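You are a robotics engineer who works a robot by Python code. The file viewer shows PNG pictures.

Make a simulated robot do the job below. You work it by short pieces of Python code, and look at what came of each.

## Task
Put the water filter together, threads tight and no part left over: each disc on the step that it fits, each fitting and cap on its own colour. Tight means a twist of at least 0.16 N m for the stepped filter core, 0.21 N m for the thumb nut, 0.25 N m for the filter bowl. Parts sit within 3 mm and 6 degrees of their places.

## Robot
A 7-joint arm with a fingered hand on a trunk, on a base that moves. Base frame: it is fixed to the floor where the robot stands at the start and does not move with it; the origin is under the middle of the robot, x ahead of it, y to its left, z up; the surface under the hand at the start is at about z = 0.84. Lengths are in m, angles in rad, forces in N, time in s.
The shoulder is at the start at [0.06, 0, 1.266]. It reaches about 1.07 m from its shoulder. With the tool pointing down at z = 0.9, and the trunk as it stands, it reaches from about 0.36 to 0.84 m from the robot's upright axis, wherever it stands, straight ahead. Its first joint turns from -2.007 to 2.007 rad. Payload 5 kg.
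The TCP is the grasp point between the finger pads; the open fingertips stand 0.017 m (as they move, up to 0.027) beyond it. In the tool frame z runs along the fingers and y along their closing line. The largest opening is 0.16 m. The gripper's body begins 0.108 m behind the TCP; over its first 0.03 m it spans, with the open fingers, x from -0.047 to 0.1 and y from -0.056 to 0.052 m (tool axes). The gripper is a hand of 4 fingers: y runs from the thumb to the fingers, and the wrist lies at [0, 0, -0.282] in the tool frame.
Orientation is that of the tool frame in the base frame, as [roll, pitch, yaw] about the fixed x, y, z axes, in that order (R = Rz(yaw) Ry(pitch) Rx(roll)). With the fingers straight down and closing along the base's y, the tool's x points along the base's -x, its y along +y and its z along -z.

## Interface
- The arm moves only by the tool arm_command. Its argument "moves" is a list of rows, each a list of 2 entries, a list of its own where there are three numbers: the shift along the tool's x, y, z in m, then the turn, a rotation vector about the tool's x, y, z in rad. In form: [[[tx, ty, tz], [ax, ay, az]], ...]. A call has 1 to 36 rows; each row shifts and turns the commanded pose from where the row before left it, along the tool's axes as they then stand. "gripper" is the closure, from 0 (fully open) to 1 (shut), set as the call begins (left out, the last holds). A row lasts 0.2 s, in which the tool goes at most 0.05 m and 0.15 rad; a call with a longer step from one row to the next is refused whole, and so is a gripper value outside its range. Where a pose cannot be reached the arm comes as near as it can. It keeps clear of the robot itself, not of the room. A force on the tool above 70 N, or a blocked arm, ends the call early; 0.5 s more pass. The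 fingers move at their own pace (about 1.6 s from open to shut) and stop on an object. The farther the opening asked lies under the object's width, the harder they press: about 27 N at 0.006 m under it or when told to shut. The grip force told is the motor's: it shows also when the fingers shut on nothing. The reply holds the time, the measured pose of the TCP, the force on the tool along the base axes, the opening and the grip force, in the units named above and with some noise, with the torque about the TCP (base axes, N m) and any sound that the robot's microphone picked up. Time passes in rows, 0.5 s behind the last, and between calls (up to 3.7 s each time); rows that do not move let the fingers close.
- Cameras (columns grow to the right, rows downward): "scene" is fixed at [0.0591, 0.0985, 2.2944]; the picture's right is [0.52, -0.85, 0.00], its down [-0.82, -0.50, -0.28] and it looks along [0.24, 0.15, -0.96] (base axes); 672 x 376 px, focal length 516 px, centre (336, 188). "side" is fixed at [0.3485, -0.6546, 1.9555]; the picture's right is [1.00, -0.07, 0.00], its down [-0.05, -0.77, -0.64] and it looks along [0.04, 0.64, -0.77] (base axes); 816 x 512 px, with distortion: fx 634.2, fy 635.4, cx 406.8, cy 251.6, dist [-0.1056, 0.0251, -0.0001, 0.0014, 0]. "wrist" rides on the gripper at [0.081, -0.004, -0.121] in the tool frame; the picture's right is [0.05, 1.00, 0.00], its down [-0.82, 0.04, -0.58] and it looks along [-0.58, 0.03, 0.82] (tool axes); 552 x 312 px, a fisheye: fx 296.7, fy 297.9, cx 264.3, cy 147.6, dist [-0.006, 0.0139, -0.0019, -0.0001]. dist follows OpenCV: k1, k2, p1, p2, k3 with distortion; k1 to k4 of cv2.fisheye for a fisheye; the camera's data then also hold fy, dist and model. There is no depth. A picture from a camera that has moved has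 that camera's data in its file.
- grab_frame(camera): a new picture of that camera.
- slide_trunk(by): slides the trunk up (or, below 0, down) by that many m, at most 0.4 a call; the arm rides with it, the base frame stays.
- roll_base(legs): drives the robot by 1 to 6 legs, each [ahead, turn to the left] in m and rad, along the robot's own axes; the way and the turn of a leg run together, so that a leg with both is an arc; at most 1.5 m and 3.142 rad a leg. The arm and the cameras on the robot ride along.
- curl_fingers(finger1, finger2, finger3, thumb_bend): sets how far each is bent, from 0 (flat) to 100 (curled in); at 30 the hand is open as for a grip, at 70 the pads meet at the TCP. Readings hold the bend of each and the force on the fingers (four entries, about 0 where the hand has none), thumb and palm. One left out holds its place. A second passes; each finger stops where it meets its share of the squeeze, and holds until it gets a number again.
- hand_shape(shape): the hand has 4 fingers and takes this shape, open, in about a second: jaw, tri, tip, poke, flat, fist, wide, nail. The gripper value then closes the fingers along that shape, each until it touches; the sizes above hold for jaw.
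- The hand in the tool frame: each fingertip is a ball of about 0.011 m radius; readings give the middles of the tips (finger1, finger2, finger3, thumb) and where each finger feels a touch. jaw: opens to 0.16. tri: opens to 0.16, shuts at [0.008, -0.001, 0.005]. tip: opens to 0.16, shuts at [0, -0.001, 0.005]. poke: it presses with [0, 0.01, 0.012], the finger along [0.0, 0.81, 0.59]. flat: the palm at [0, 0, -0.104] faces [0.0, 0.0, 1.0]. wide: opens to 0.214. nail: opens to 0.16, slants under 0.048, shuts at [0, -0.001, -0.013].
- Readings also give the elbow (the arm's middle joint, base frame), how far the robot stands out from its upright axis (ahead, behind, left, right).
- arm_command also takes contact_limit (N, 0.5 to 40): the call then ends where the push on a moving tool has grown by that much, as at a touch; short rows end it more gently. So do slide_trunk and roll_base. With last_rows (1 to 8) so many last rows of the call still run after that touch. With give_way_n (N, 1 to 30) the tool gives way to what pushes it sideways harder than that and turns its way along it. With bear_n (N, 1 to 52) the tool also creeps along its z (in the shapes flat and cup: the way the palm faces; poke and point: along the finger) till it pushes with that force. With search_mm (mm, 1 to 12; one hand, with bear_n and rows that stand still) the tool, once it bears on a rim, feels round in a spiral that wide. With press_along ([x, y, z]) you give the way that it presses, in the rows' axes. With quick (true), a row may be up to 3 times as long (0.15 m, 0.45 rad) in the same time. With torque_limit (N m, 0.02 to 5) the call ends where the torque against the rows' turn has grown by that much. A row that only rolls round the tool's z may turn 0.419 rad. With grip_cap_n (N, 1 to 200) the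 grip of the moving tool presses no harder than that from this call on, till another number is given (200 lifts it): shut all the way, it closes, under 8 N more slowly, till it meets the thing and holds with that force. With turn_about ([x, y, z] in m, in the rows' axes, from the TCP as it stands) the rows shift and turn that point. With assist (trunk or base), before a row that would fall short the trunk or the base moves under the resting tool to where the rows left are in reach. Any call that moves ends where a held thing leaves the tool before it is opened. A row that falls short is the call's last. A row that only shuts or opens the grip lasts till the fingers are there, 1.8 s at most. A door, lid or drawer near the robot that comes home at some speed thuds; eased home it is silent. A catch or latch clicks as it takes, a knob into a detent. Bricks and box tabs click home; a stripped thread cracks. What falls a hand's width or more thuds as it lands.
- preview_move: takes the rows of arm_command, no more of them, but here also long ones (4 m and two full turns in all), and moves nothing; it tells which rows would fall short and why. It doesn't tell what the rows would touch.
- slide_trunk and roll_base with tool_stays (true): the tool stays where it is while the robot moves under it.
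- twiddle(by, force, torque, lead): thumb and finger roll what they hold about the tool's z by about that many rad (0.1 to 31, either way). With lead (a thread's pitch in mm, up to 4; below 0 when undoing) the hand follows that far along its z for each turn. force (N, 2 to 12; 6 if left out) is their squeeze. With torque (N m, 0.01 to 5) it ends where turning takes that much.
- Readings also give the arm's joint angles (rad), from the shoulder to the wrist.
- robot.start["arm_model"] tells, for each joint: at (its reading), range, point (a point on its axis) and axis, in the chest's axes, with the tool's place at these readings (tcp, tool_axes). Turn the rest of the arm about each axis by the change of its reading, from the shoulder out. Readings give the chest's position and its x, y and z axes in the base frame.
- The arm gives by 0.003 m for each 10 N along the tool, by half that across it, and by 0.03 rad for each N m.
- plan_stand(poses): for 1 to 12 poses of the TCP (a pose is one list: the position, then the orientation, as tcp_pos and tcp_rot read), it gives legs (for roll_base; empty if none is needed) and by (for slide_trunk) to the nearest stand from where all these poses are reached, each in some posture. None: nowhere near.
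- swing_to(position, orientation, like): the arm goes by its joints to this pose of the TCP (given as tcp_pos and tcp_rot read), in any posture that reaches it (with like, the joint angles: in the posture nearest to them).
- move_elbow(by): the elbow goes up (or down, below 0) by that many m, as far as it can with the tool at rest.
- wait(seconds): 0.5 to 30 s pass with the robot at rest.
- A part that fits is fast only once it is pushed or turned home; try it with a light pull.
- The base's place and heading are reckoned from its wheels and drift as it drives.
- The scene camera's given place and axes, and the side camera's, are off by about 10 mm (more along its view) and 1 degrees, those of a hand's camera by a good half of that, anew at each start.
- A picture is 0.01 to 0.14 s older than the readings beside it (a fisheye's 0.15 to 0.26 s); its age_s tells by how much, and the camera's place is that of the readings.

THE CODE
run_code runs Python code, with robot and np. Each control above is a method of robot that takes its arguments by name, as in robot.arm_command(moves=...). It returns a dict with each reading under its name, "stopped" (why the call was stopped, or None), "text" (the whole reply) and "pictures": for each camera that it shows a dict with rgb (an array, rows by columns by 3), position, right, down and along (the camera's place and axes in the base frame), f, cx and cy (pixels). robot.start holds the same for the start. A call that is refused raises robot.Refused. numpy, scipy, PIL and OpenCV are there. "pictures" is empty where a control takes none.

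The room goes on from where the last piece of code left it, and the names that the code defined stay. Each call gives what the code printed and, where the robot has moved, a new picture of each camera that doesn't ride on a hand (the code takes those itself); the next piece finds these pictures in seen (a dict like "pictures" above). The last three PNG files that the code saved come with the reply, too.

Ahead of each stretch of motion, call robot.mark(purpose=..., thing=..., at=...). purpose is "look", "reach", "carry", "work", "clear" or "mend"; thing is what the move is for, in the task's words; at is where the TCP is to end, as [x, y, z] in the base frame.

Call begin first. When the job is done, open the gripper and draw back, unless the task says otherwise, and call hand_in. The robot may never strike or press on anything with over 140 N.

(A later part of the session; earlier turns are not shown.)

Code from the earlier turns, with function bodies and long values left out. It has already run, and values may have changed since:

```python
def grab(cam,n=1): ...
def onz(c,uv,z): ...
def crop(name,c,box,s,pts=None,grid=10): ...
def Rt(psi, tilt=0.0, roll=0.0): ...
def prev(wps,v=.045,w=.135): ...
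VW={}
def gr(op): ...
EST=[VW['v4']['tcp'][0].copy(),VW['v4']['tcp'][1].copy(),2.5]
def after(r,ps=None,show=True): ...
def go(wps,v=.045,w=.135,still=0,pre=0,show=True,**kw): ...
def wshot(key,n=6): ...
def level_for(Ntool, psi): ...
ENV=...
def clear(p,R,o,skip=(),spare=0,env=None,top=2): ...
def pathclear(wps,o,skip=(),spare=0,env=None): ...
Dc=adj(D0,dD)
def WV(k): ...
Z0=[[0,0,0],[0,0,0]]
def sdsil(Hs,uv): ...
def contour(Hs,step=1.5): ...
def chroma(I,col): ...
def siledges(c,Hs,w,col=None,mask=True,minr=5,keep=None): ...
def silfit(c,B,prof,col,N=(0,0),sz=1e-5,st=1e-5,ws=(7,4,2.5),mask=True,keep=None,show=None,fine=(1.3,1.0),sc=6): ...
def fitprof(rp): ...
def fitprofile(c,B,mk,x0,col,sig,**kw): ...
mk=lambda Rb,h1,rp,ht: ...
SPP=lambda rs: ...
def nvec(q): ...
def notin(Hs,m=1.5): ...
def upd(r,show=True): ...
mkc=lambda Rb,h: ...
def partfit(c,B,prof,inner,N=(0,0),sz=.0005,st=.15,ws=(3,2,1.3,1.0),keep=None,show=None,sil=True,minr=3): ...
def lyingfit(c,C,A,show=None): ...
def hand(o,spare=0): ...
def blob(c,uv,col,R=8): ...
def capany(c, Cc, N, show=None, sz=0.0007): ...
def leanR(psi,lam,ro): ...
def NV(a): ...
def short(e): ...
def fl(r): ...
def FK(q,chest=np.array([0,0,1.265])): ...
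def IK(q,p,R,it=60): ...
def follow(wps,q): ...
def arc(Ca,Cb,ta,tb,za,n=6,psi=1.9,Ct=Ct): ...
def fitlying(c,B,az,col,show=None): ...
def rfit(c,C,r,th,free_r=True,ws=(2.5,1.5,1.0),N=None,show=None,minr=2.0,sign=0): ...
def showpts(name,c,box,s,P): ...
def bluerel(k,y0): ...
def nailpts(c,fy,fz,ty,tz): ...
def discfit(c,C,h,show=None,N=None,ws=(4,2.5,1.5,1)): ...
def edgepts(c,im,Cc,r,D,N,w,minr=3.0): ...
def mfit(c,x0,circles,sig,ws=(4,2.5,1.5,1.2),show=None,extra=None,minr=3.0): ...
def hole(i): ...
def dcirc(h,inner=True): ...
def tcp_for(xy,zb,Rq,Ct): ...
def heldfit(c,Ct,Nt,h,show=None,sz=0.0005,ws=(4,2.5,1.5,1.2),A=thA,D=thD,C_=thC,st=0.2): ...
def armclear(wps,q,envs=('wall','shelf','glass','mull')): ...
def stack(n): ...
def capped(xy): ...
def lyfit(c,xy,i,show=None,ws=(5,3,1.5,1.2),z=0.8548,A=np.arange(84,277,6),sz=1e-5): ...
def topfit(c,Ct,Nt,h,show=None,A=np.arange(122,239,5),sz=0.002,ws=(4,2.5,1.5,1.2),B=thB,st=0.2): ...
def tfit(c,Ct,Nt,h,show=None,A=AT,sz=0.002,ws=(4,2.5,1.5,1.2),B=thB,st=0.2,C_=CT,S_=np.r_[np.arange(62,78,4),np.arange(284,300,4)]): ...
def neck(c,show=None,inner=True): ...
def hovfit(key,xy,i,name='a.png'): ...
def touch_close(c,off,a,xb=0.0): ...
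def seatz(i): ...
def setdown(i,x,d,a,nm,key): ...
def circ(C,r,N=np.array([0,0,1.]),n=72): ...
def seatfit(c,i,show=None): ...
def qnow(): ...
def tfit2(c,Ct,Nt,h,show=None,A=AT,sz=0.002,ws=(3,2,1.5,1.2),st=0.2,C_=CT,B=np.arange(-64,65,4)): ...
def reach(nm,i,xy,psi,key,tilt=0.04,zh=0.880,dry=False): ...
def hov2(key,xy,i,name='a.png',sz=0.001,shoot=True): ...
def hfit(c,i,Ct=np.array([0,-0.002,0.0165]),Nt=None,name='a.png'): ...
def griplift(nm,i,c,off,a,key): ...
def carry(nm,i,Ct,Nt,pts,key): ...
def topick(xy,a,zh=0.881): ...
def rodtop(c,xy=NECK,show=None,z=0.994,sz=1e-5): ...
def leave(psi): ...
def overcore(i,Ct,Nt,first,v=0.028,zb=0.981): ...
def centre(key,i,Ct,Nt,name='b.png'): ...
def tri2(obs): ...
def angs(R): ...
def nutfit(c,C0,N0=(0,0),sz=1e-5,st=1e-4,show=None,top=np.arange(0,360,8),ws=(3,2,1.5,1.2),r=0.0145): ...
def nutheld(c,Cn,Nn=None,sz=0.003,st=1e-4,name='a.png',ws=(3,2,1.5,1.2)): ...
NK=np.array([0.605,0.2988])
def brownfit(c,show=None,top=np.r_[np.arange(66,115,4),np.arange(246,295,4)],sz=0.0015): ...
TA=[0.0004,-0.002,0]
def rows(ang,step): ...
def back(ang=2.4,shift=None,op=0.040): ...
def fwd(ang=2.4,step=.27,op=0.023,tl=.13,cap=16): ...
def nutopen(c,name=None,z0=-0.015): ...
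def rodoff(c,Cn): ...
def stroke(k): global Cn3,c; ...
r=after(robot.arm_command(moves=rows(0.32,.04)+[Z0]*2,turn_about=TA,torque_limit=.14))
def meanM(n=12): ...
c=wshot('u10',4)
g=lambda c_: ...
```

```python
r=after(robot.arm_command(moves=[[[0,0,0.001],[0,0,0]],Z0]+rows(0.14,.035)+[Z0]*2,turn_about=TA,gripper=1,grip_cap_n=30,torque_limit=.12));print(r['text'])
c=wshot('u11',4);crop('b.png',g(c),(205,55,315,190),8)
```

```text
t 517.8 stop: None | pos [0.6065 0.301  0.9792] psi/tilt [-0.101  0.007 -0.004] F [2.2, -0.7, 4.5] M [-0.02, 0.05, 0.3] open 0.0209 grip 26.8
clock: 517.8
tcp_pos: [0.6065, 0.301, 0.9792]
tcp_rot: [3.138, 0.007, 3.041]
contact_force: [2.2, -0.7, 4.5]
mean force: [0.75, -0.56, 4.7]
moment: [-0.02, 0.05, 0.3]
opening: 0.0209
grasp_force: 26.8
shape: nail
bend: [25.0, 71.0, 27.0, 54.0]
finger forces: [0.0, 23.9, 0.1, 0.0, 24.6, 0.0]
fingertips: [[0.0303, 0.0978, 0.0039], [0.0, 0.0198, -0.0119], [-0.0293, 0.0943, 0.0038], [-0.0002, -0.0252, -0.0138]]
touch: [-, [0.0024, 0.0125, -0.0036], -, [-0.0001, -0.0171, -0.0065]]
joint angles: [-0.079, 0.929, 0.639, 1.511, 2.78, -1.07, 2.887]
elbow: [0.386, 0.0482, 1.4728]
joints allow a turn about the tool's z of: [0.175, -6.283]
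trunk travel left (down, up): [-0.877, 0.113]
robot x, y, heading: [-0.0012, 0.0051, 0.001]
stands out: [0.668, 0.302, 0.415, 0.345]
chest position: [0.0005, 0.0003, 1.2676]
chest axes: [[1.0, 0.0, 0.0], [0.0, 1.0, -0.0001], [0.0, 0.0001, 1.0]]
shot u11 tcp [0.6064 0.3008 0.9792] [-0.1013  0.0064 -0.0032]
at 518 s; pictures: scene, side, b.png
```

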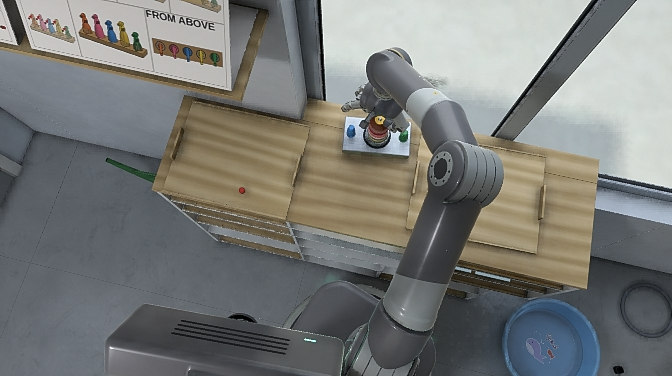

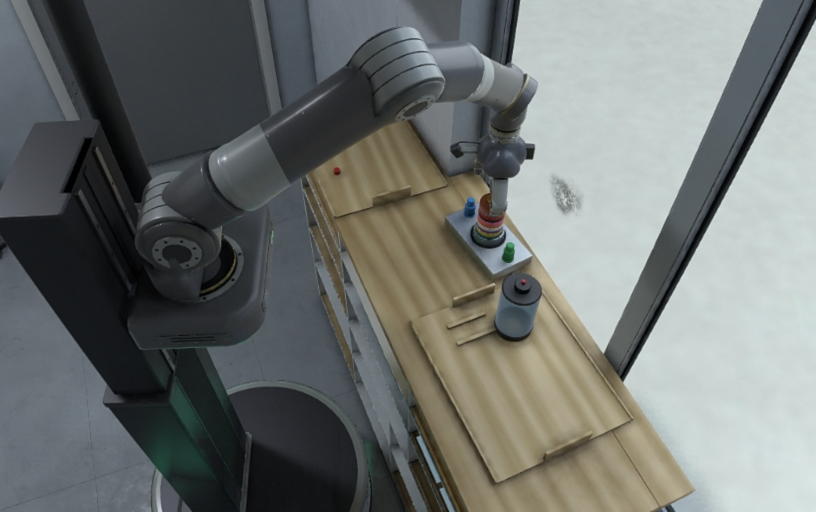

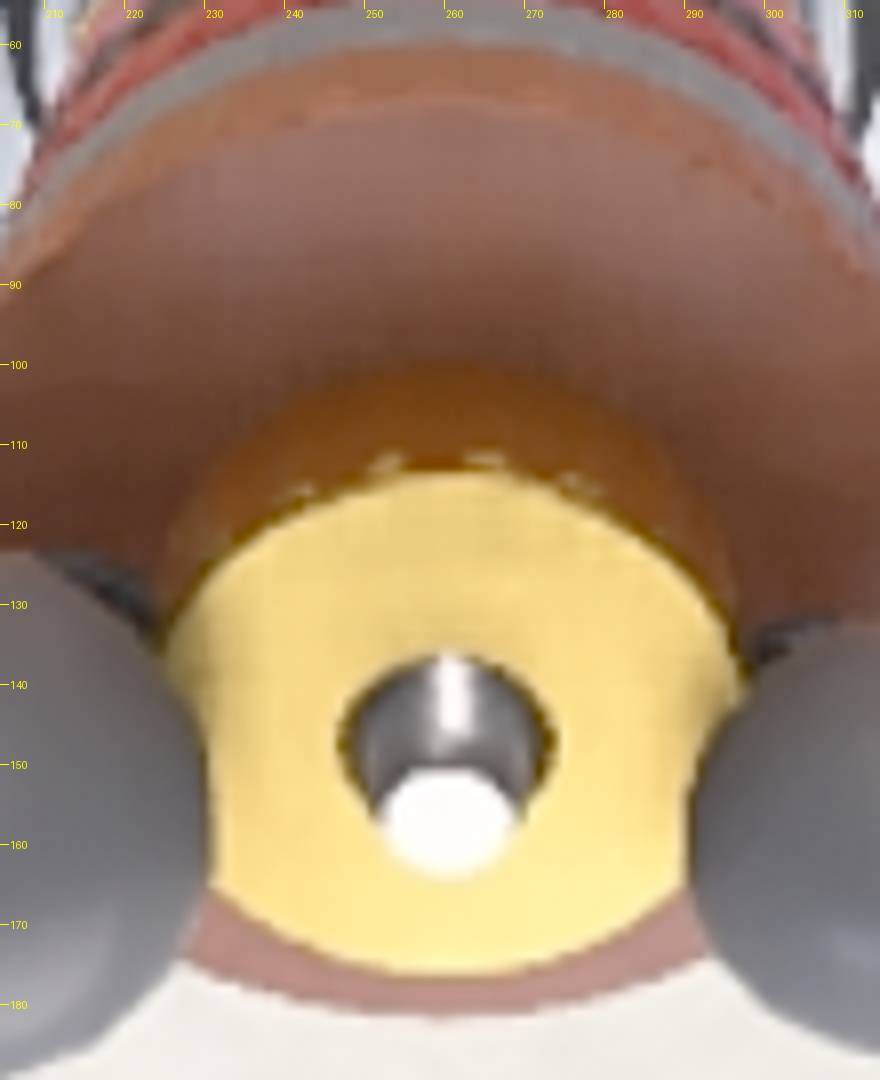

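```python
p=EST[0].copy()
robot.mark(purpose='clear',thing='thumb nut',at=[float(p[0]),float(p[1]),1.022])
r=go([(p[0]-0.001,p[1],1.0,-0.05,0,0),(p[0]-0.004,p[1]-0.004,1.024,0.2,0,0)],v=0.02,pre=1,gripper=gr(0.038),grip_cap_n=16);fl(r)
c=wshot('u12',4);crop('a.png',c,(170,0,370,150),5)
s=grab('side',10);S=dict(Dc,rgb=s['rgb']);crop('b.png',S,(460,180,570,350),6)
print([k for k in VW])
```

```text
t 520.7 stop: None | pos [0.602  0.2985 1.0223] psi/tilt [ 0.193 -0.004 -0.002] F [0.1, 0.2, -0.1] M [-0.05, 0.01, 0.0] open 0.0379 grip 0.0
['bend: [1.0, 65.0, 6.0, 50.0]', 'finger forces: [0.0, 0.1, 0.0, 0.0, 0.0, 0.0]']
shot u12 tcp [0.6017 0.2977 1.0224] [ 0.1926 -0.0044 -0.0015]
['v1', 'v2', 'v3', 'v0', 'v4', 'v5', 'v6', 'v7', 'v8', 'v9', 'v10', 'v11', 'k1', 'k2', 'k3', 'k4', 'k5', 'k6', 'k7', 'k8', 'g1', 'g2', 'g3', 'b1', 'b2', 'b3', 'gc1', 'gc2', 'gc3', 'gc4', 'm1', 'm2', 'm3', 'm4', 'm5', 'm6', 'm7', 'm8', 'm0', 'g5', 'g6', 'g7', 'g8', 'g9', 'g10', 'b4', 'i1', 'i2', 'i3', 'i4', 'i5', 'i6', 'i7', 'i8', 'i9', 'i10', 'i11', 'i12', 'i13', 'i14', 'b5', 'b6', 'b7', 'b8', 'b9', 'b10', 't0', 't1', 't2', 't3', 't4', 't5', 't6', 't7', 't8', 'y1', 'y2', 'y3', 'y4', 'y5', 'y6', 'y7', 'y8', 'y9', 'y10', 'y11', 'y12', 'p1', 'p2', 'p3', 'p4', 'p5', 'p6', 'p7', 'p8', 'p9', 'p10', 'w1', 'w2', 'w3', 'w4', 'w5', 'o1', 'o2', 'o3', 'o4', 'r1', 'r2', 'r3', 'r4', 'g4', 'n1', 'n2', 'n3', 'n4', 'n5', 't9', 'u0', 'u1', 'u2', 'u3', 'u4', 'u5', 'u6', 'u7', 'u8', 'u9', 'u10', 'u11', 'u12']
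at 521 s; pictures: scene, side, a.png, b.png
```

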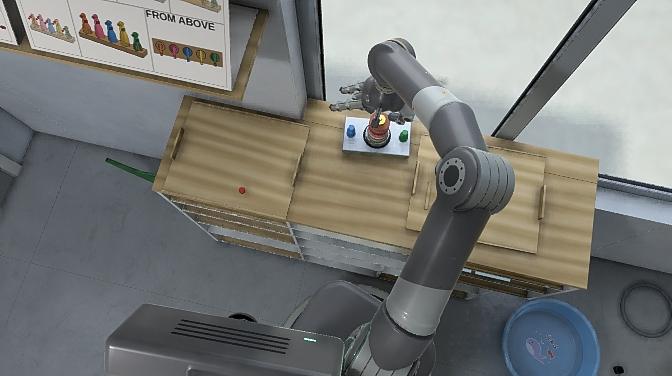

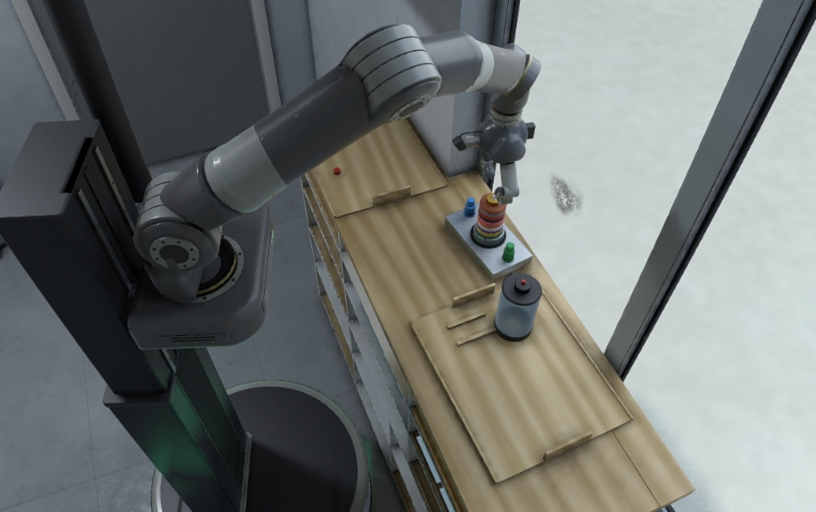

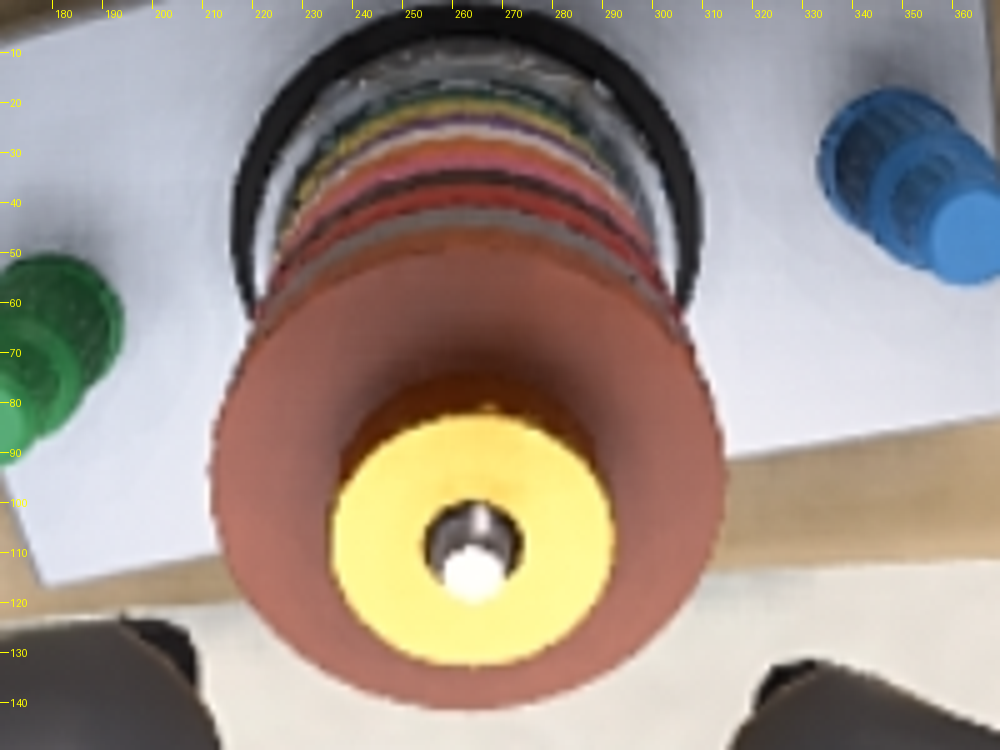

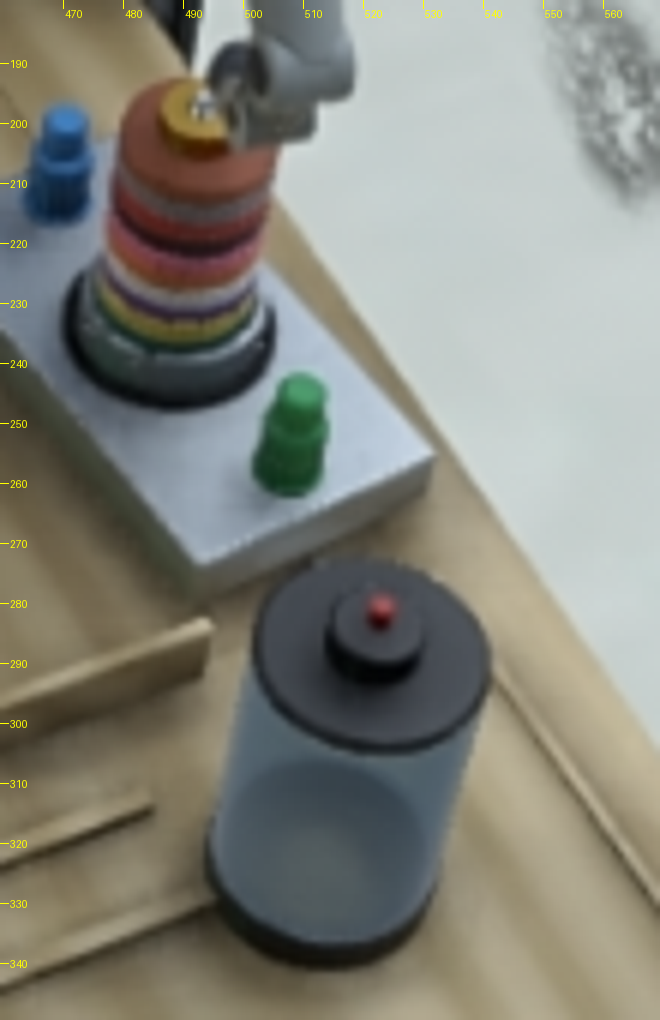

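```python
stack(10)
def cyl(cx,cy,r,top): return lambda P:(lambda dr,dz:np.where((dr>0)|(dz>0),np.hypot(np.maximum(dr,0),np.maximum(dz,0)),np.maximum(dr,dz)))(np.hypot(P[:,0]-cx,P[:,1]-cy)-r,P[:,2]-top)
ENV['nut']=cyl(0.605,0.2988,0.016,0.99)
BW=np.array([0.6265,0.0644]);f1_,f2_=cyl(*BW,0.039,0.9785),cyl(*BW,0.015,1.003);ENV['bowl']=lambda P:np.minimum(f1_(P),f2_(P))
a=(2.72,0.0,0.0);P=np.r_[BW,1.0]-Rt(*a)@np.array([0,-0.001,0])
wps=[(0.598,0.275,1.04,0.5,0,0),(0.598,0.20,1.055,1.3,0,0),(0.612,0.11,1.048,2.2,0,0),(P[0]-0.001,P[1]+0.003,1.025,2.68,0,0),(P[0],P[1],1.004)+a]
print(pathclear(wps,0.094,('floor',)),armclear(wps,qnow()));prev(wps+[(P[0],P[1],0.955)+a],.045,.145)
for z in (0.965,0.955,0.945): print(z,clear(np.r_[P[:2],z],Rt(*a),0.094,(),0,top=3),clear(np.r_[P[:2],z],Rt(*a),0.076,('floor',),1,top=4))
for psi in (2.8,2.7,2.3,2.0,1.8,1.5,0.4,0.3): print(psi,clear(np.r_[NK,0.98],Rt(psi,0,0),0.088,('stack','core','nut'),0))
```

```text
((30.7, 'f2', 'bowl'), array([0.626, 0.063, 1.004])) ((0.057, 'glass', array([0.601, 0.294, 1.025])), array([ 0.73,  1.27,  1.35,  1.72,  2.31, -1.57,  0.23]), np.float64(0.0))
20 every row is in reach
0.965 [(7.0, 'f2', 'bowl'), (8.3, 'th', 'bowl'), (57.7, 'f1', 'bowl')] [(-2.0, 'f2', 'bowl'), (-0.7, 'th', 'bowl'), (45.0, 'f1', 'bowl'), (45.0, 'f3', 'bowl')]
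0.955 [(7.0, 'f2', 'bowl'), (8.3, 'th', 'bowl'), (50.3, 'f1', 'bowl')] [(-2.0, 'f2', 'bowl'), (-0.7, 'th', 'bowl'), (41.4, 'f1', 'bowl'), (41.4, 'f3', 'bowl')]
0.945 [(7.0, 'f2', 'bowl'), (8.3, 'th', 'bowl'), (42.9, 'f1', 'bowl')] [(-2.0, 'f2', 'bowl'), (-0.7, 'th', 'bowl'), (37.2, 'f1', 'bowl'), (37.2, 'f3', 'bowl')]
2.8 [(15.3, 'cam', 'glass'), (31.9, 'th', 'glass')]
2.7 [(20.5, 'cam', 'glass'), (25.5, 'th', 'glass')]
2.3 [(6.2, 'th', 'glass'), (39.1, 'palm', 'glass')]
2.0 [(-0.1, 'th', 'glass'), (42.6, 'wrist', 'glass')]
1.8 [(-0.0, 'th', 'glass'), (42.6, 'wrist', 'glass')]
1.5 [(6.4, 'th', 'glass'), (39.1, 'palm', 'glass')]
0.4 [(36.9, 'box', 'glass'), (42.6, 'wrist', 'glass')]
0.3 [(37.3, 'box', 'glass'), (42.6, 'wrist', 'glass')]
at 521 s; pictures: scene, side
```

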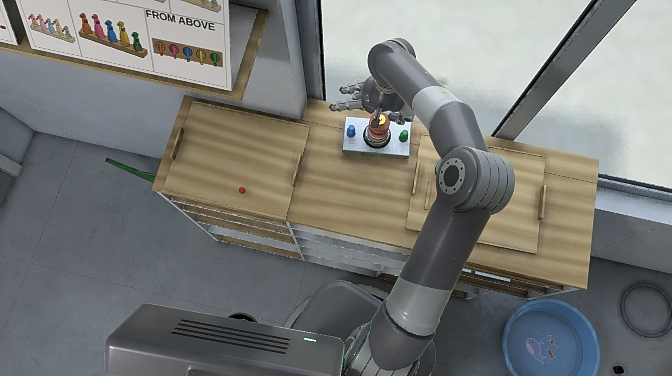

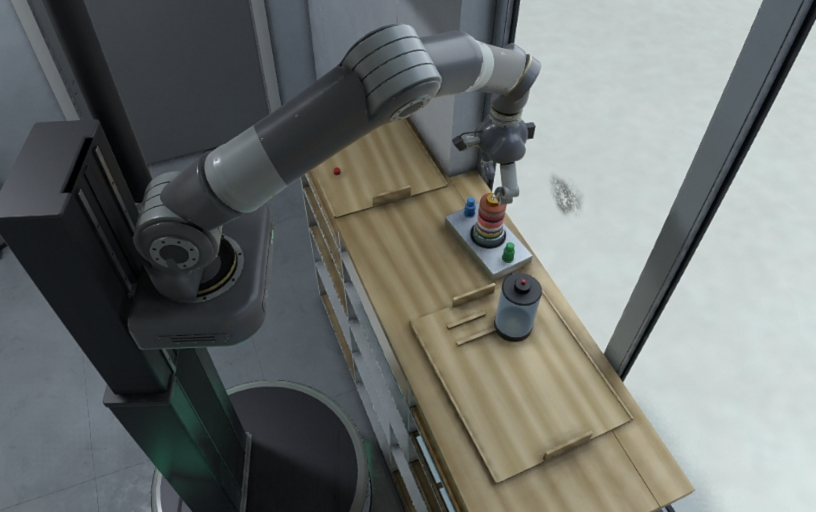

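```python
print(np.round(hand(0.088)['th'][[0,5,10,15,-1]],4), [(psi,clear(np.r_[NK,0.98],Rt(psi,0,0),0.090,('stack','core','nut'),0)[0]) for psi in (1.3,1.2,1.1,1.0)])
a=(1.2,0.0,0.0);P=np.r_[BW,1.0]-Rt(*a)@np.array([0,-0.001,0])
wps=[(0.60,0.275,1.04,0.32,0,0),(0.608,0.19,1.055,0.7,0,0),(0.62,0.10,1.045,1.1,0,0),(P[0]-0.001,P[1]+0.003,1.025)+a,(P[0],P[1],1.004)+a]
pc=pathclear(wps,0.094,('floor',));ac=armclear(wps,qnow());print(pc,ac)
if pc[0][0]>8 and ac[0][0]>0.03:
    robot.mark(purpose='reach',thing='filter bowl',at=[float(P[0]),float(P[1]),0.958])
    r=go(wps,v=0.04,w=0.14,still=1,gripper=gr(0.094));fl(r);print(r['fingertips'])
    c=wshot('B1',4);crop('a.png',c,(130,0,400,210),4)
```

```text
[[ 0.     -0.0571 -0.0145  0.0118]
 [ 0.     -0.0832 -0.021   0.0155]
 [ 0.     -0.0856 -0.051   0.0155]
 [ 0.     -0.0735 -0.0715  0.017 ]
 [ 0.     -0.04   -0.11    0.017 ]] [(1.3, (14.3, 'th', 'glass')), (1.2, (19.6, 'th', 'glass')), (1.1, (25.5, 'th', 'glass')), (1.0, (32.0, 'th', 'glass'))]
((30.7, 'f2', 'bowl'), array([0.626, 0.065, 1.004])) ((0.057, 'glass', array([0.601, 0.294, 1.025])), array([ 0.59,  0.97,  1.01,  1.72,  2.52, -1.21,  1.48]), np.float64(0.0))
t 522.9 stop: None | pos [0.6277 0.0653 1.0058] psi/tilt [1.205 0.002 0.002] F [-0.7, 0.5, -0.3] M [-0.03, 0.01, -0.01] open 0.0941 grip 0.1
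['bend: [1.0, 47.0, 1.0, 47.0]', 'finger forces: [0.1, 0.1, 0.1, 0.0, 0.0, 0.0]']
[[0.0304, 0.1246, -0.015], [0.0, 0.0568, 0.0055], [-0.0302, 0.1253, -0.0153], [0.0001, -0.06, 0.0037]]
shot B1 tcp [0.6266 0.0653 1.0043] [1.2042 0.0018 0.0019]
at 523 s; pictures: scene, side, a.png
```

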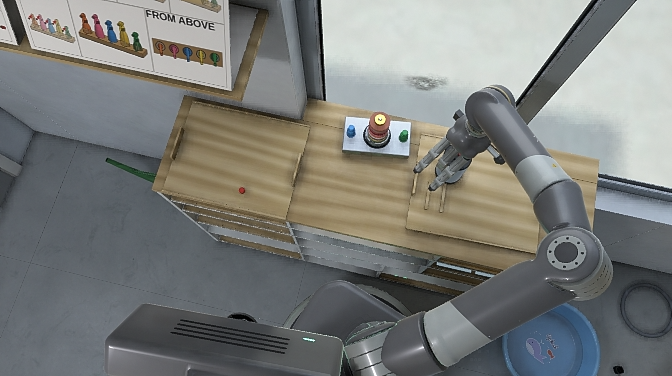

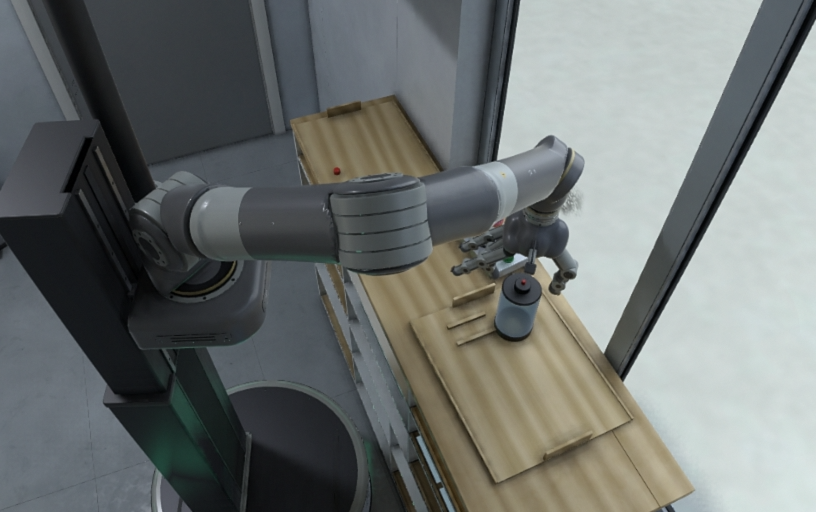

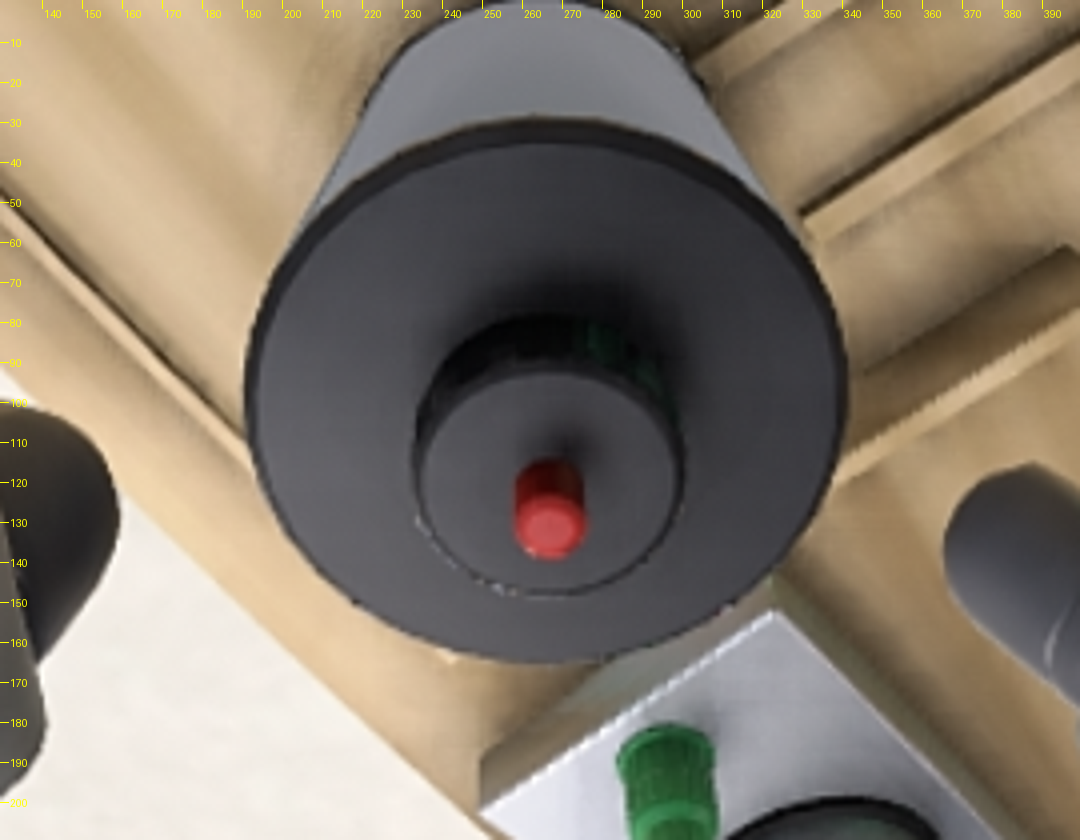

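```python
p,R=c['tcp'];sh=[]
x=mfit(c,[BW[0],BW[1],0.978,0,0,0.0366,0.038,0.007,0.0138,0.015,0.003,0.024],
  lambda x:[(0,x[5],np.arange(-80,81,5)),(-0.0012,x[6],np.arange(100,215,5)),(-x[7],x[6],np.arange(-60,61,5)),(x[9],x[8],np.arange(-70,71,7)),(x[11],x[10],np.arange(-80,81,16))],
  [.01,.01,1e-5,1e-4,1e-4,.002,.002,.004,.002,.003,.001,.004],ws=(4,2.5,1.5,1.2),show=sh);print(x,R.T@(x[0][:3]-p))
showpts('a.png',c,(175,0,355,175),6,np.vstack(sh))
X=x[0][:2];print(np.ravel(onz(c,np.array([266.3,130.5]),1.002))[:2]-X)
```

```text
(array([0.6258, 0.0646, 0.978 , 0.    , 0.    , 0.0363, 0.0384, 0.0044, 0.0145, 0.0144, 0.0037, 0.022 ]), 0.17, [33, 22, 25, 21, 11]) [0.001  0.0006 0.0263]
[-0.     -0.0014]
at 523 s; pictures: a.png
```

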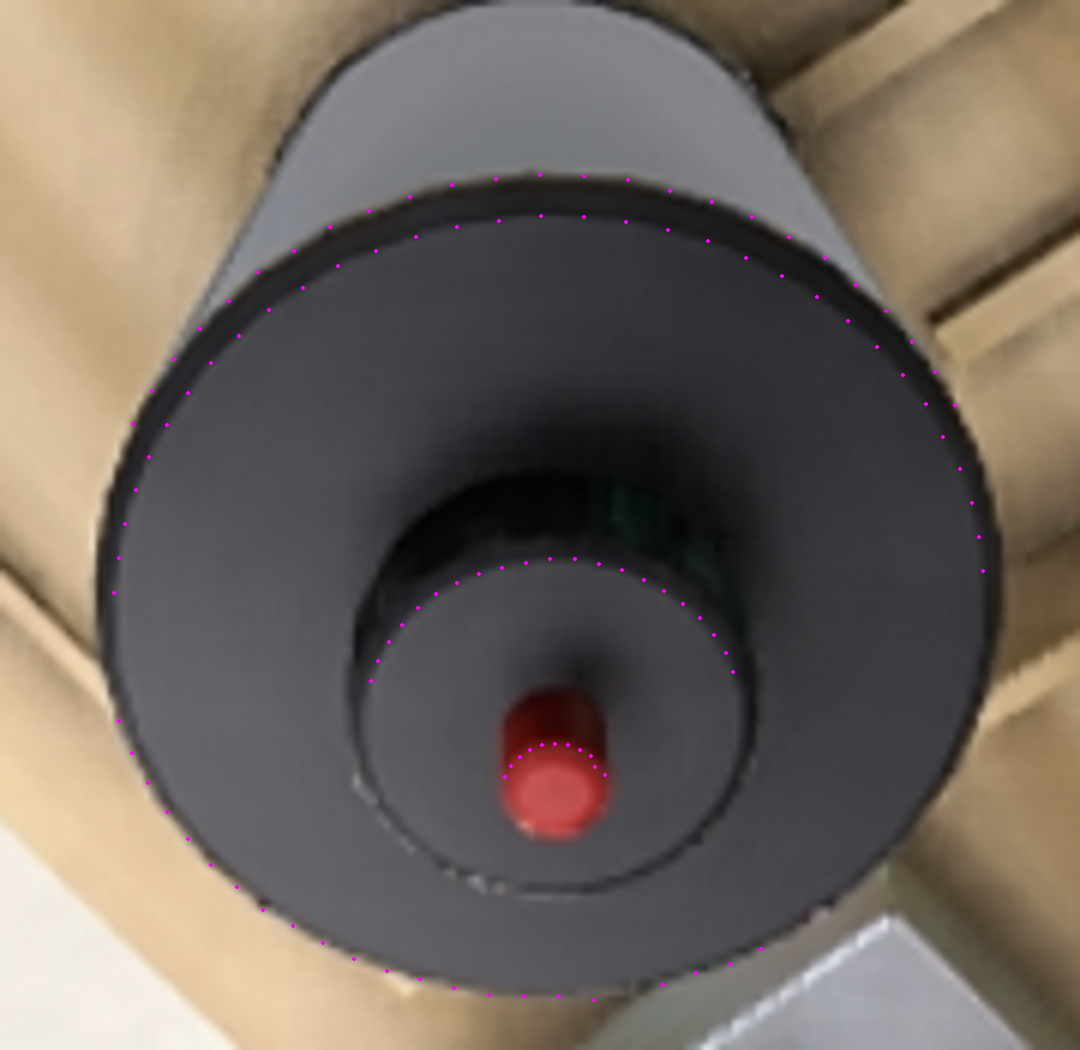

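```python
Q=p+R@np.array([0.001,0.0016,0]);a=(1.2,0.0,0.0)
r=go([(Q[0],Q[1],0.99)+a,(Q[0],Q[1],0.963)+a],v=0.014)
c=wshot('B2',4);p,R=c['tcp']
def bowlfit(c,Cb,Nb=None,show=None,sz=0.002,st=1e-4,ws=(4,2.5,1.5,1.2),collar=True):
    p,R=c['tcp'];N=np.array([0,0,1.]) if Nb is None else R@Nb
    x=mfit(c,np.r_[p+R@Cb,N[:2]/N[2]],lambda x:[(0,0.0363,np.arange(-70,71,5)),(-0.0012,0.0384,np.arange(130,231,5)),(-0.0044,0.0384,np.arange(-60,61,5)),(0.022,0.0037,np.arange(-80,81,16))]+([(-0.132,0.040,np.arange(-60,61,4))] if collar else []),[.005,.005,sz,st,st],ws=ws,show=show)
    return x,R.T@(x[0][:3]-p),R.T@NV(x[0][3:5])
sh=[];x,Cb,Nb=bowlfit(c,np.array([0,-0.001,-0.015]),show=sh);print(x,Cb,Nb)
showpts('a.png',c,(130,0,400,250),4,np.vstack(sh))
```

```text
t 524.2 stop: None | pos [0.6252 0.0642 0.962 ] psi/tilt [1.203 0.002 0.004] F [0.6, 0.0, -0.3] M [0.03, 0.03, 0.0] open 0.0941 grip 0.1
shot B2 tcp [0.6253 0.0645 0.9623] [1.2022 0.0018 0.0036]
(array([ 0.6263,  0.0637,  0.9785,  0.    , -0.    ]), 0.21, [29, 21, 24, 10, 9]) [ 0.0005 -0.0013 -0.0162] [-0.0017 -0.0036 -1.    ]
at 524 s; pictures: scene, side, a.png
```

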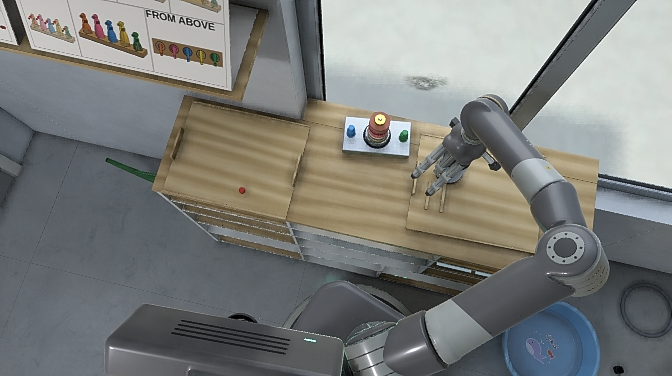

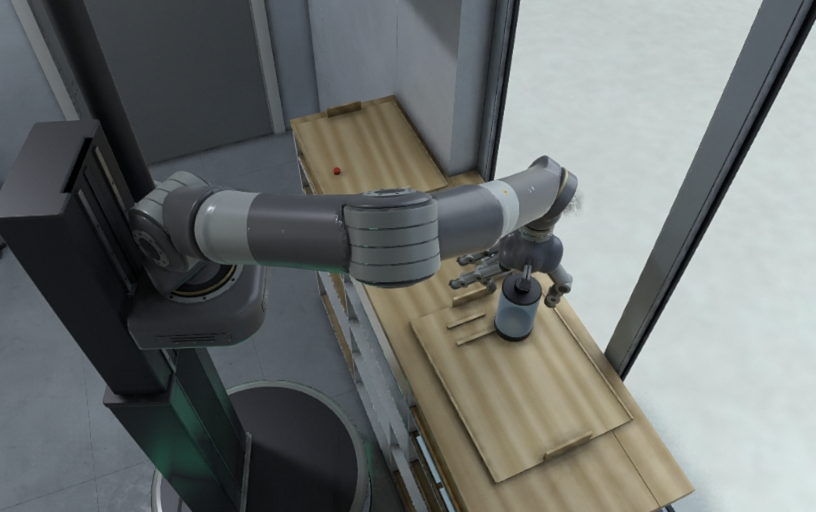

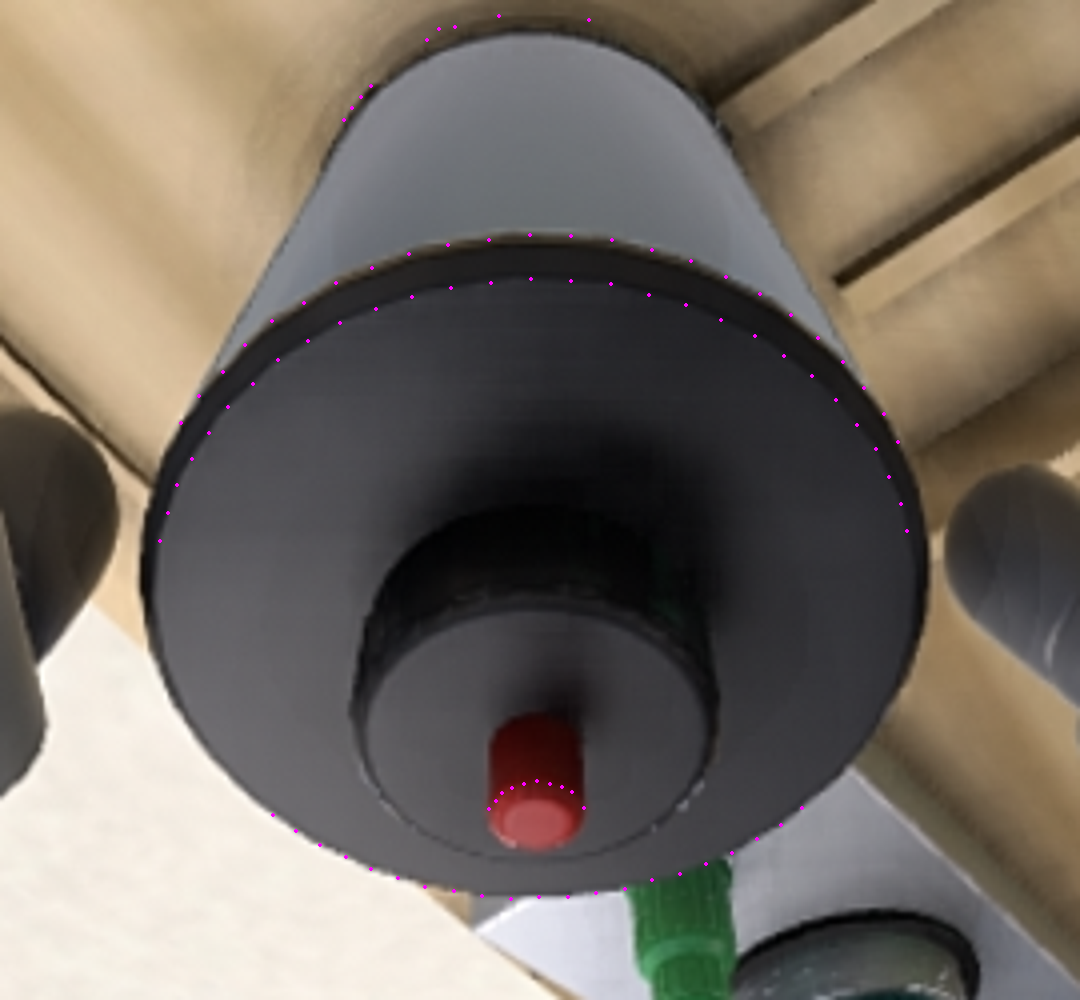

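```python
sh=[];xj=mfit(c,np.r_[x[0][:3],0,0,0.112,0.038],lambda x:[(-x[5],x[6],np.arange(-60,61,4))],[1e-5,1e-5,1e-5,1e-4,1e-4,.01,.002],ws=(4,2,1.2),show=sh);print(xj)
r=after(robot.arm_command(moves=[Z0]*3,gripper=gr(0.064),grip_cap_n=18));fl(r)
robot.mark(purpose='carry',thing='filter bowl',at=[0.605,0.2988,0.995])
p=EST[0].copy()
r=go([(p[0],p[1],p[2]+0.02)+a],v=0.006,still=3);fl(r)
c=wshot('B3',4)
JZ,JR=xj[0][5],xj[0][6]
def bowlfit(c,Cb,Nb=None,show=None,sz=0.002,st=0.1,ws=(4,2.5,1.5,1.2)):
    p,R=c['tcp'];N=np.array([0,0,1.]) if Nb is None else R@Nb
    x=mfit(c,np.r_[p+R@Cb,N[:2]/N[2]],lambda x:[(0,0.0363,np.arange(-70,71,5)),(-0.0012,0.0384,np.arange(130,231,5)),(-0.0044,0.0384,np.arange(-60,61,5)),(0.022,0.0037,np.arange(-80,81,16)),(-JZ,JR,np.arange(-60,61,4))],[.005,.005,sz,st,st],ws=ws,show=show)
    return x,R.T@(x[0][:3]-p),R.T@NV(x[0][3:5])
sh=[];x,Cb,Nb=bowlfit(c,Cb,Nb,show=sh);print(x,Cb,Nb)
showpts('a.png',c,(130,0,400,250),4,np.vstack(sh))
```

```text
(array([ 0.6263,  0.0637,  0.9785,  0.    , -0.    ,  0.1123,  0.0383]), 0.07, [31])
t 525.8 stop: None | pos [0.6257 0.0639 0.9623] psi/tilt [1.201 0.001 0.01 ] F [1.4, 0.7, 0.5] M [-0.07, -0.14, 0.03] open 0.0696 grip 18.0
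['mean force: [0.1, -0.19, 0.09]', 'bend: [21.0, 54.0, 21.0, 51.0]', 'finger forces: [0.0, 17.9, 0.1, 0.0, 19.0, 0.0]', 'touch: [-, [-0.0012, 0.0373, 0.0031], -, [-0.0003, -0.0409, 0.0039]]']
t 527.5 stop: None | pos [0.6249 0.065  0.9816] psi/tilt [ 1.192  0.    -0.008] F [-0.2, 1.1, -1.4] M [0.01, -0.04, 0.0] open 0.0695 grip 17.9
['mean force: [0.13, 0.25, -1.21]', 'bend: [23.0, 54.0, 23.0, 51.0]', 'finger forces: [0.0, 18.2, 0.1, 0.0, 18.4, 0.0]', 'touch: [-, [-0.0018, 0.0375, 0.0026], -, [0.0001, -0.041, 0.0045]]']
shot B3 tcp [0.6247 0.0643 0.982 ] [ 1.1918  0.0002 -0.0063]
(array([ 0.6273,  0.0631,  0.9993,  0.0452, -0.0131]), 0.16, [29, 21, 25, 10, 30]) [ 0.0001 -0.0027 -0.0174] [-0.0048 -0.0406 -0.9992]
at 528 s; pictures: scene, side, a.png
```

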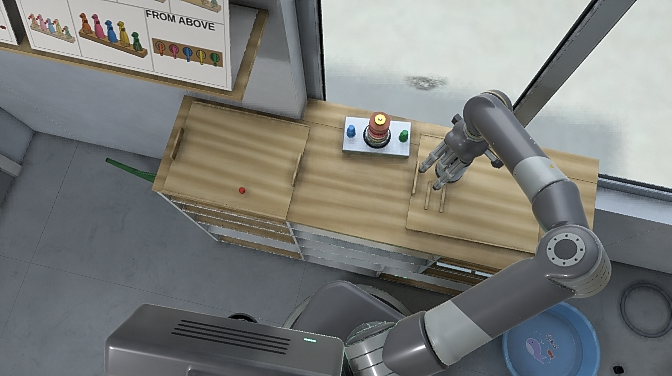

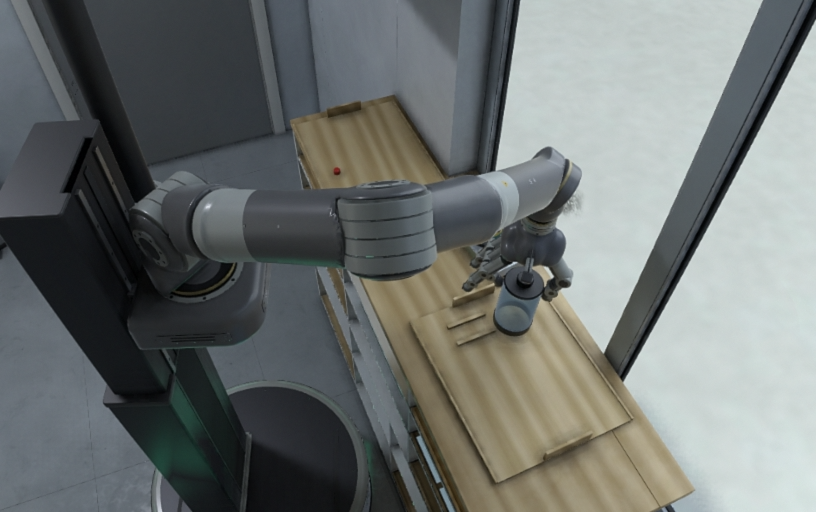

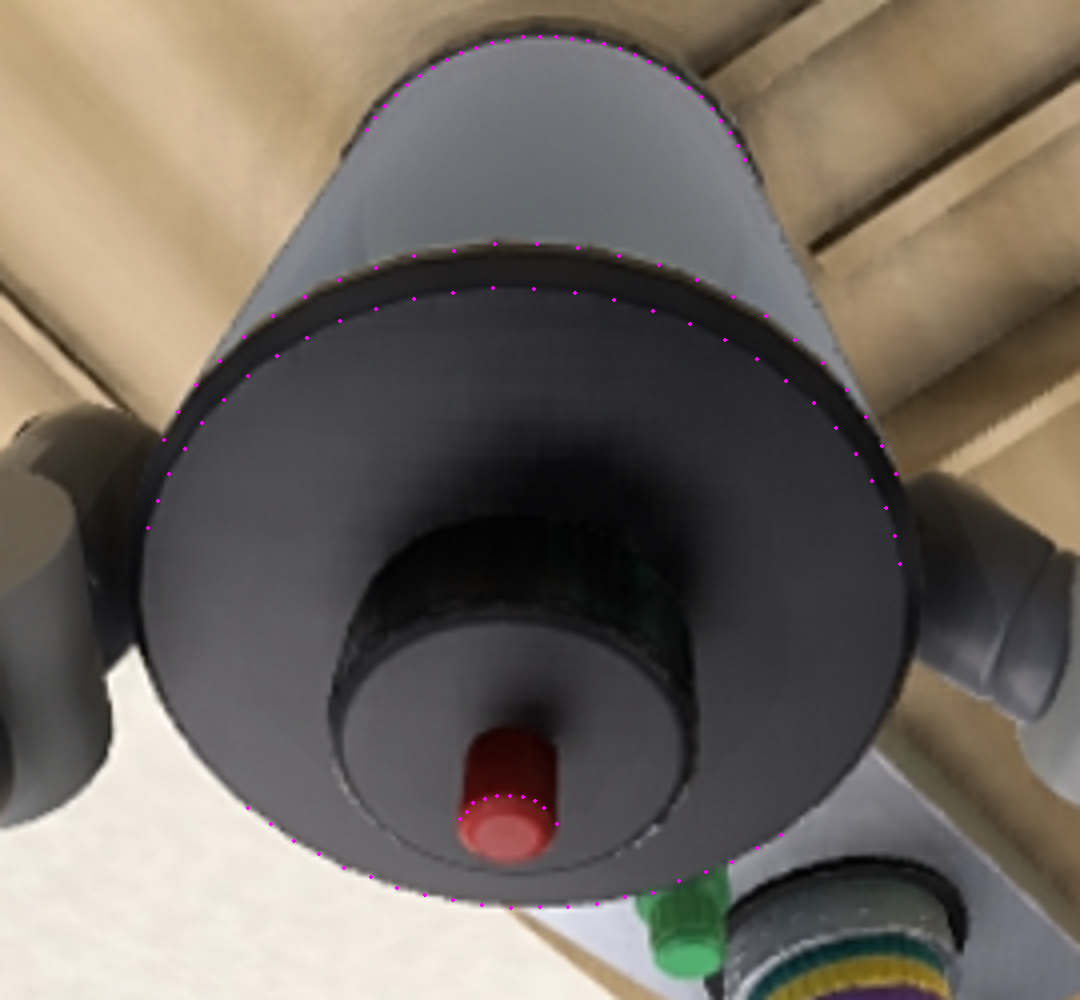

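```python
ENV.pop('bowl',None);BH=0.132
def bpose(xy,zb,psi,Cb,Nb):
    lv=level_for(Nb,psi);a=(psi,float(lv[0]),float(lv[1]));return tuple(float(v) for v in np.r_[xy,zb+BH]-Rt(*a)@Cb)+a
wps=[bpose(xy,z,1.2,Cb,Nb) for xy,z in (((0.625,0.07),0.895),((0.62,0.115),0.96),((0.613,0.195),1.014),((0.607,0.275),1.02),(NK,1.006))]
print(np.round(wps,3));print(pathclear(wps,0.072,('floor',),spare=1),armclear(wps,qnow()));prev(wps+[bpose(NK,0.87,1.2,Cb,Nb)],0.028)
for psi in (1.2,0.8,0.4,0.2):
    w=bpose(NK,0.872,psi,Cb,Nb);print(psi,clear(np.array(w[:3]),Rt(*w[3:]),0.072,('stack','core','nut'),1),clear(np.array(w[:3]),Rt(*w[3:]),0.09,('stack','core','nut'),0))
```

```text
[[0.623 0.071 1.01  1.2   0.005 0.041]
 [0.618 0.116 1.075 1.2   0.005 0.041]
 [0.611 0.196 1.129 1.2   0.005 0.041]
 [0.605 0.276 1.135 1.2   0.005 0.041]
 [0.603 0.3   1.121 1.2   0.005 0.041]]
((26.5, 'th', 'glass'), array([0.603, 0.3  , 1.121])) ((0.064, 'glass', array([0.603, 0.3  , 1.121])), array([ 0.17,  0.92,  1.15,  1.49,  2.69, -1.52,  1.89]), np.float64(0.0))
18 every row is in reach
1.2 [(26.5, 'th', 'glass'), (42.9, 'palm', 'glass')] [(23.0, 'th', 'glass'), (42.9, 'palm', 'glass')]
0.8 [(41.5, 'box', 'glass'), (44.6, 'palm', 'glass')] [(41.5, 'box', 'glass'), (44.6, 'palm', 'glass')]
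0.4 [(37.9, 'box', 'glass'), (44.7, 'wrist', 'glass')] [(37.9, 'box', 'glass'), (44.7, 'wrist', 'glass')]
0.2 [(36.0, 'box', 'glass'), (42.0, 'wrist', 'glass')] [(36.0, 'box', 'glass'), (42.0, 'wrist', 'glass')]
at 528 s; pictures: scene, side
```

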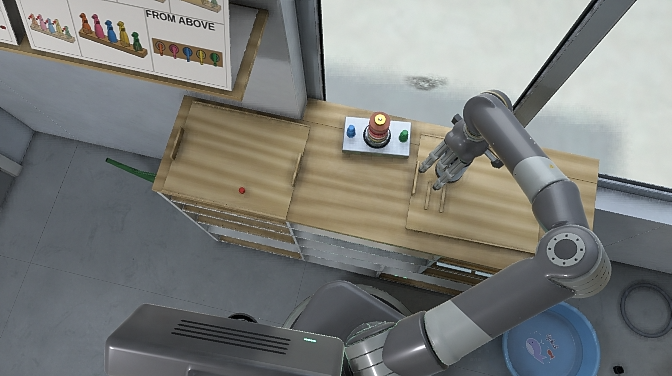

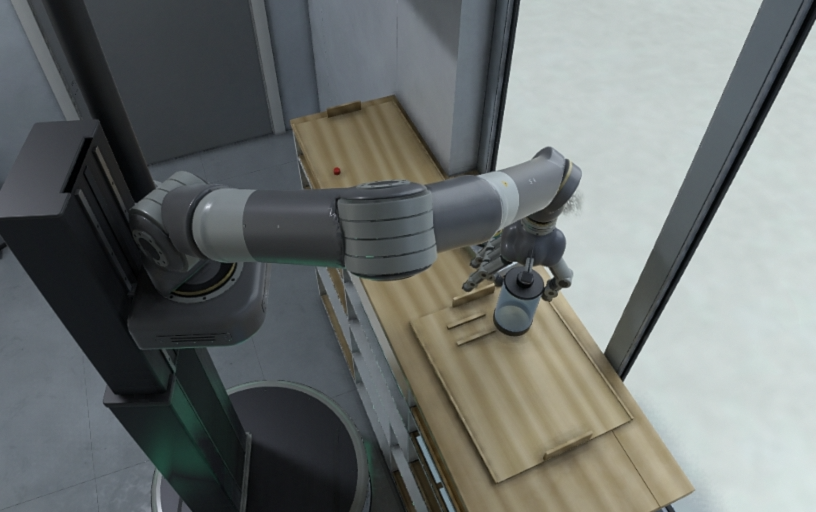

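```python
r=go(wps,v=0.028,still=2);fl(r);print(r['joint angles'])
c=wshot('B4',4);sh=[];x,Cb2,Nb2=bowlfit(c,Cb,Nb,show=sh);print(x,Cb2,Nb2,'bottom',x[0][:3]-BH*NV(x[0][3:5]))
showpts('a.png',c,(130,0,400,250),4,np.vstack(sh))
s=grab('side',8);S=dict(Dc,rgb=s['rgb']);crop('b.png',S,(450,130,550,280),7)
```

```text
t 530.6 stop: None | pos [0.6032 0.2988 1.1194] psi/tilt [1.204 0.001 0.038] F [1.3, 0.5, -1.9] M [-0.02, -0.02, -0.04] open 0.0695 grip 18.2
['mean force: [0.32, 0.14, -1.91]', 'bend: [23.0, 54.0, 23.0, 51.0]', 'finger forces: [0.0, 17.5, 0.0, 0.0, 17.8, 0.1]', 'touch: [-, [-0.0013, 0.037, 0.0033], -, [0.0, -0.0406, 0.0045]]']
[0.175, 0.923, 1.141, 1.492, 2.686, -1.517, 1.885]
shot B4 tcp [0.6027 0.2989 1.1195] [1.2032 0.0014 0.0385]
(array([0.6047, 0.2981, 1.137 , 0.0041, 0.0047]), 0.2, [29, 20, 25, 10, 25]) [-0.     -0.0028 -0.0173] [-0.0073 -0.0407 -0.9991] bottom [0.6041 0.2975 1.005 ]
at 531 s; pictures: scene, side, a.png, b.png
```

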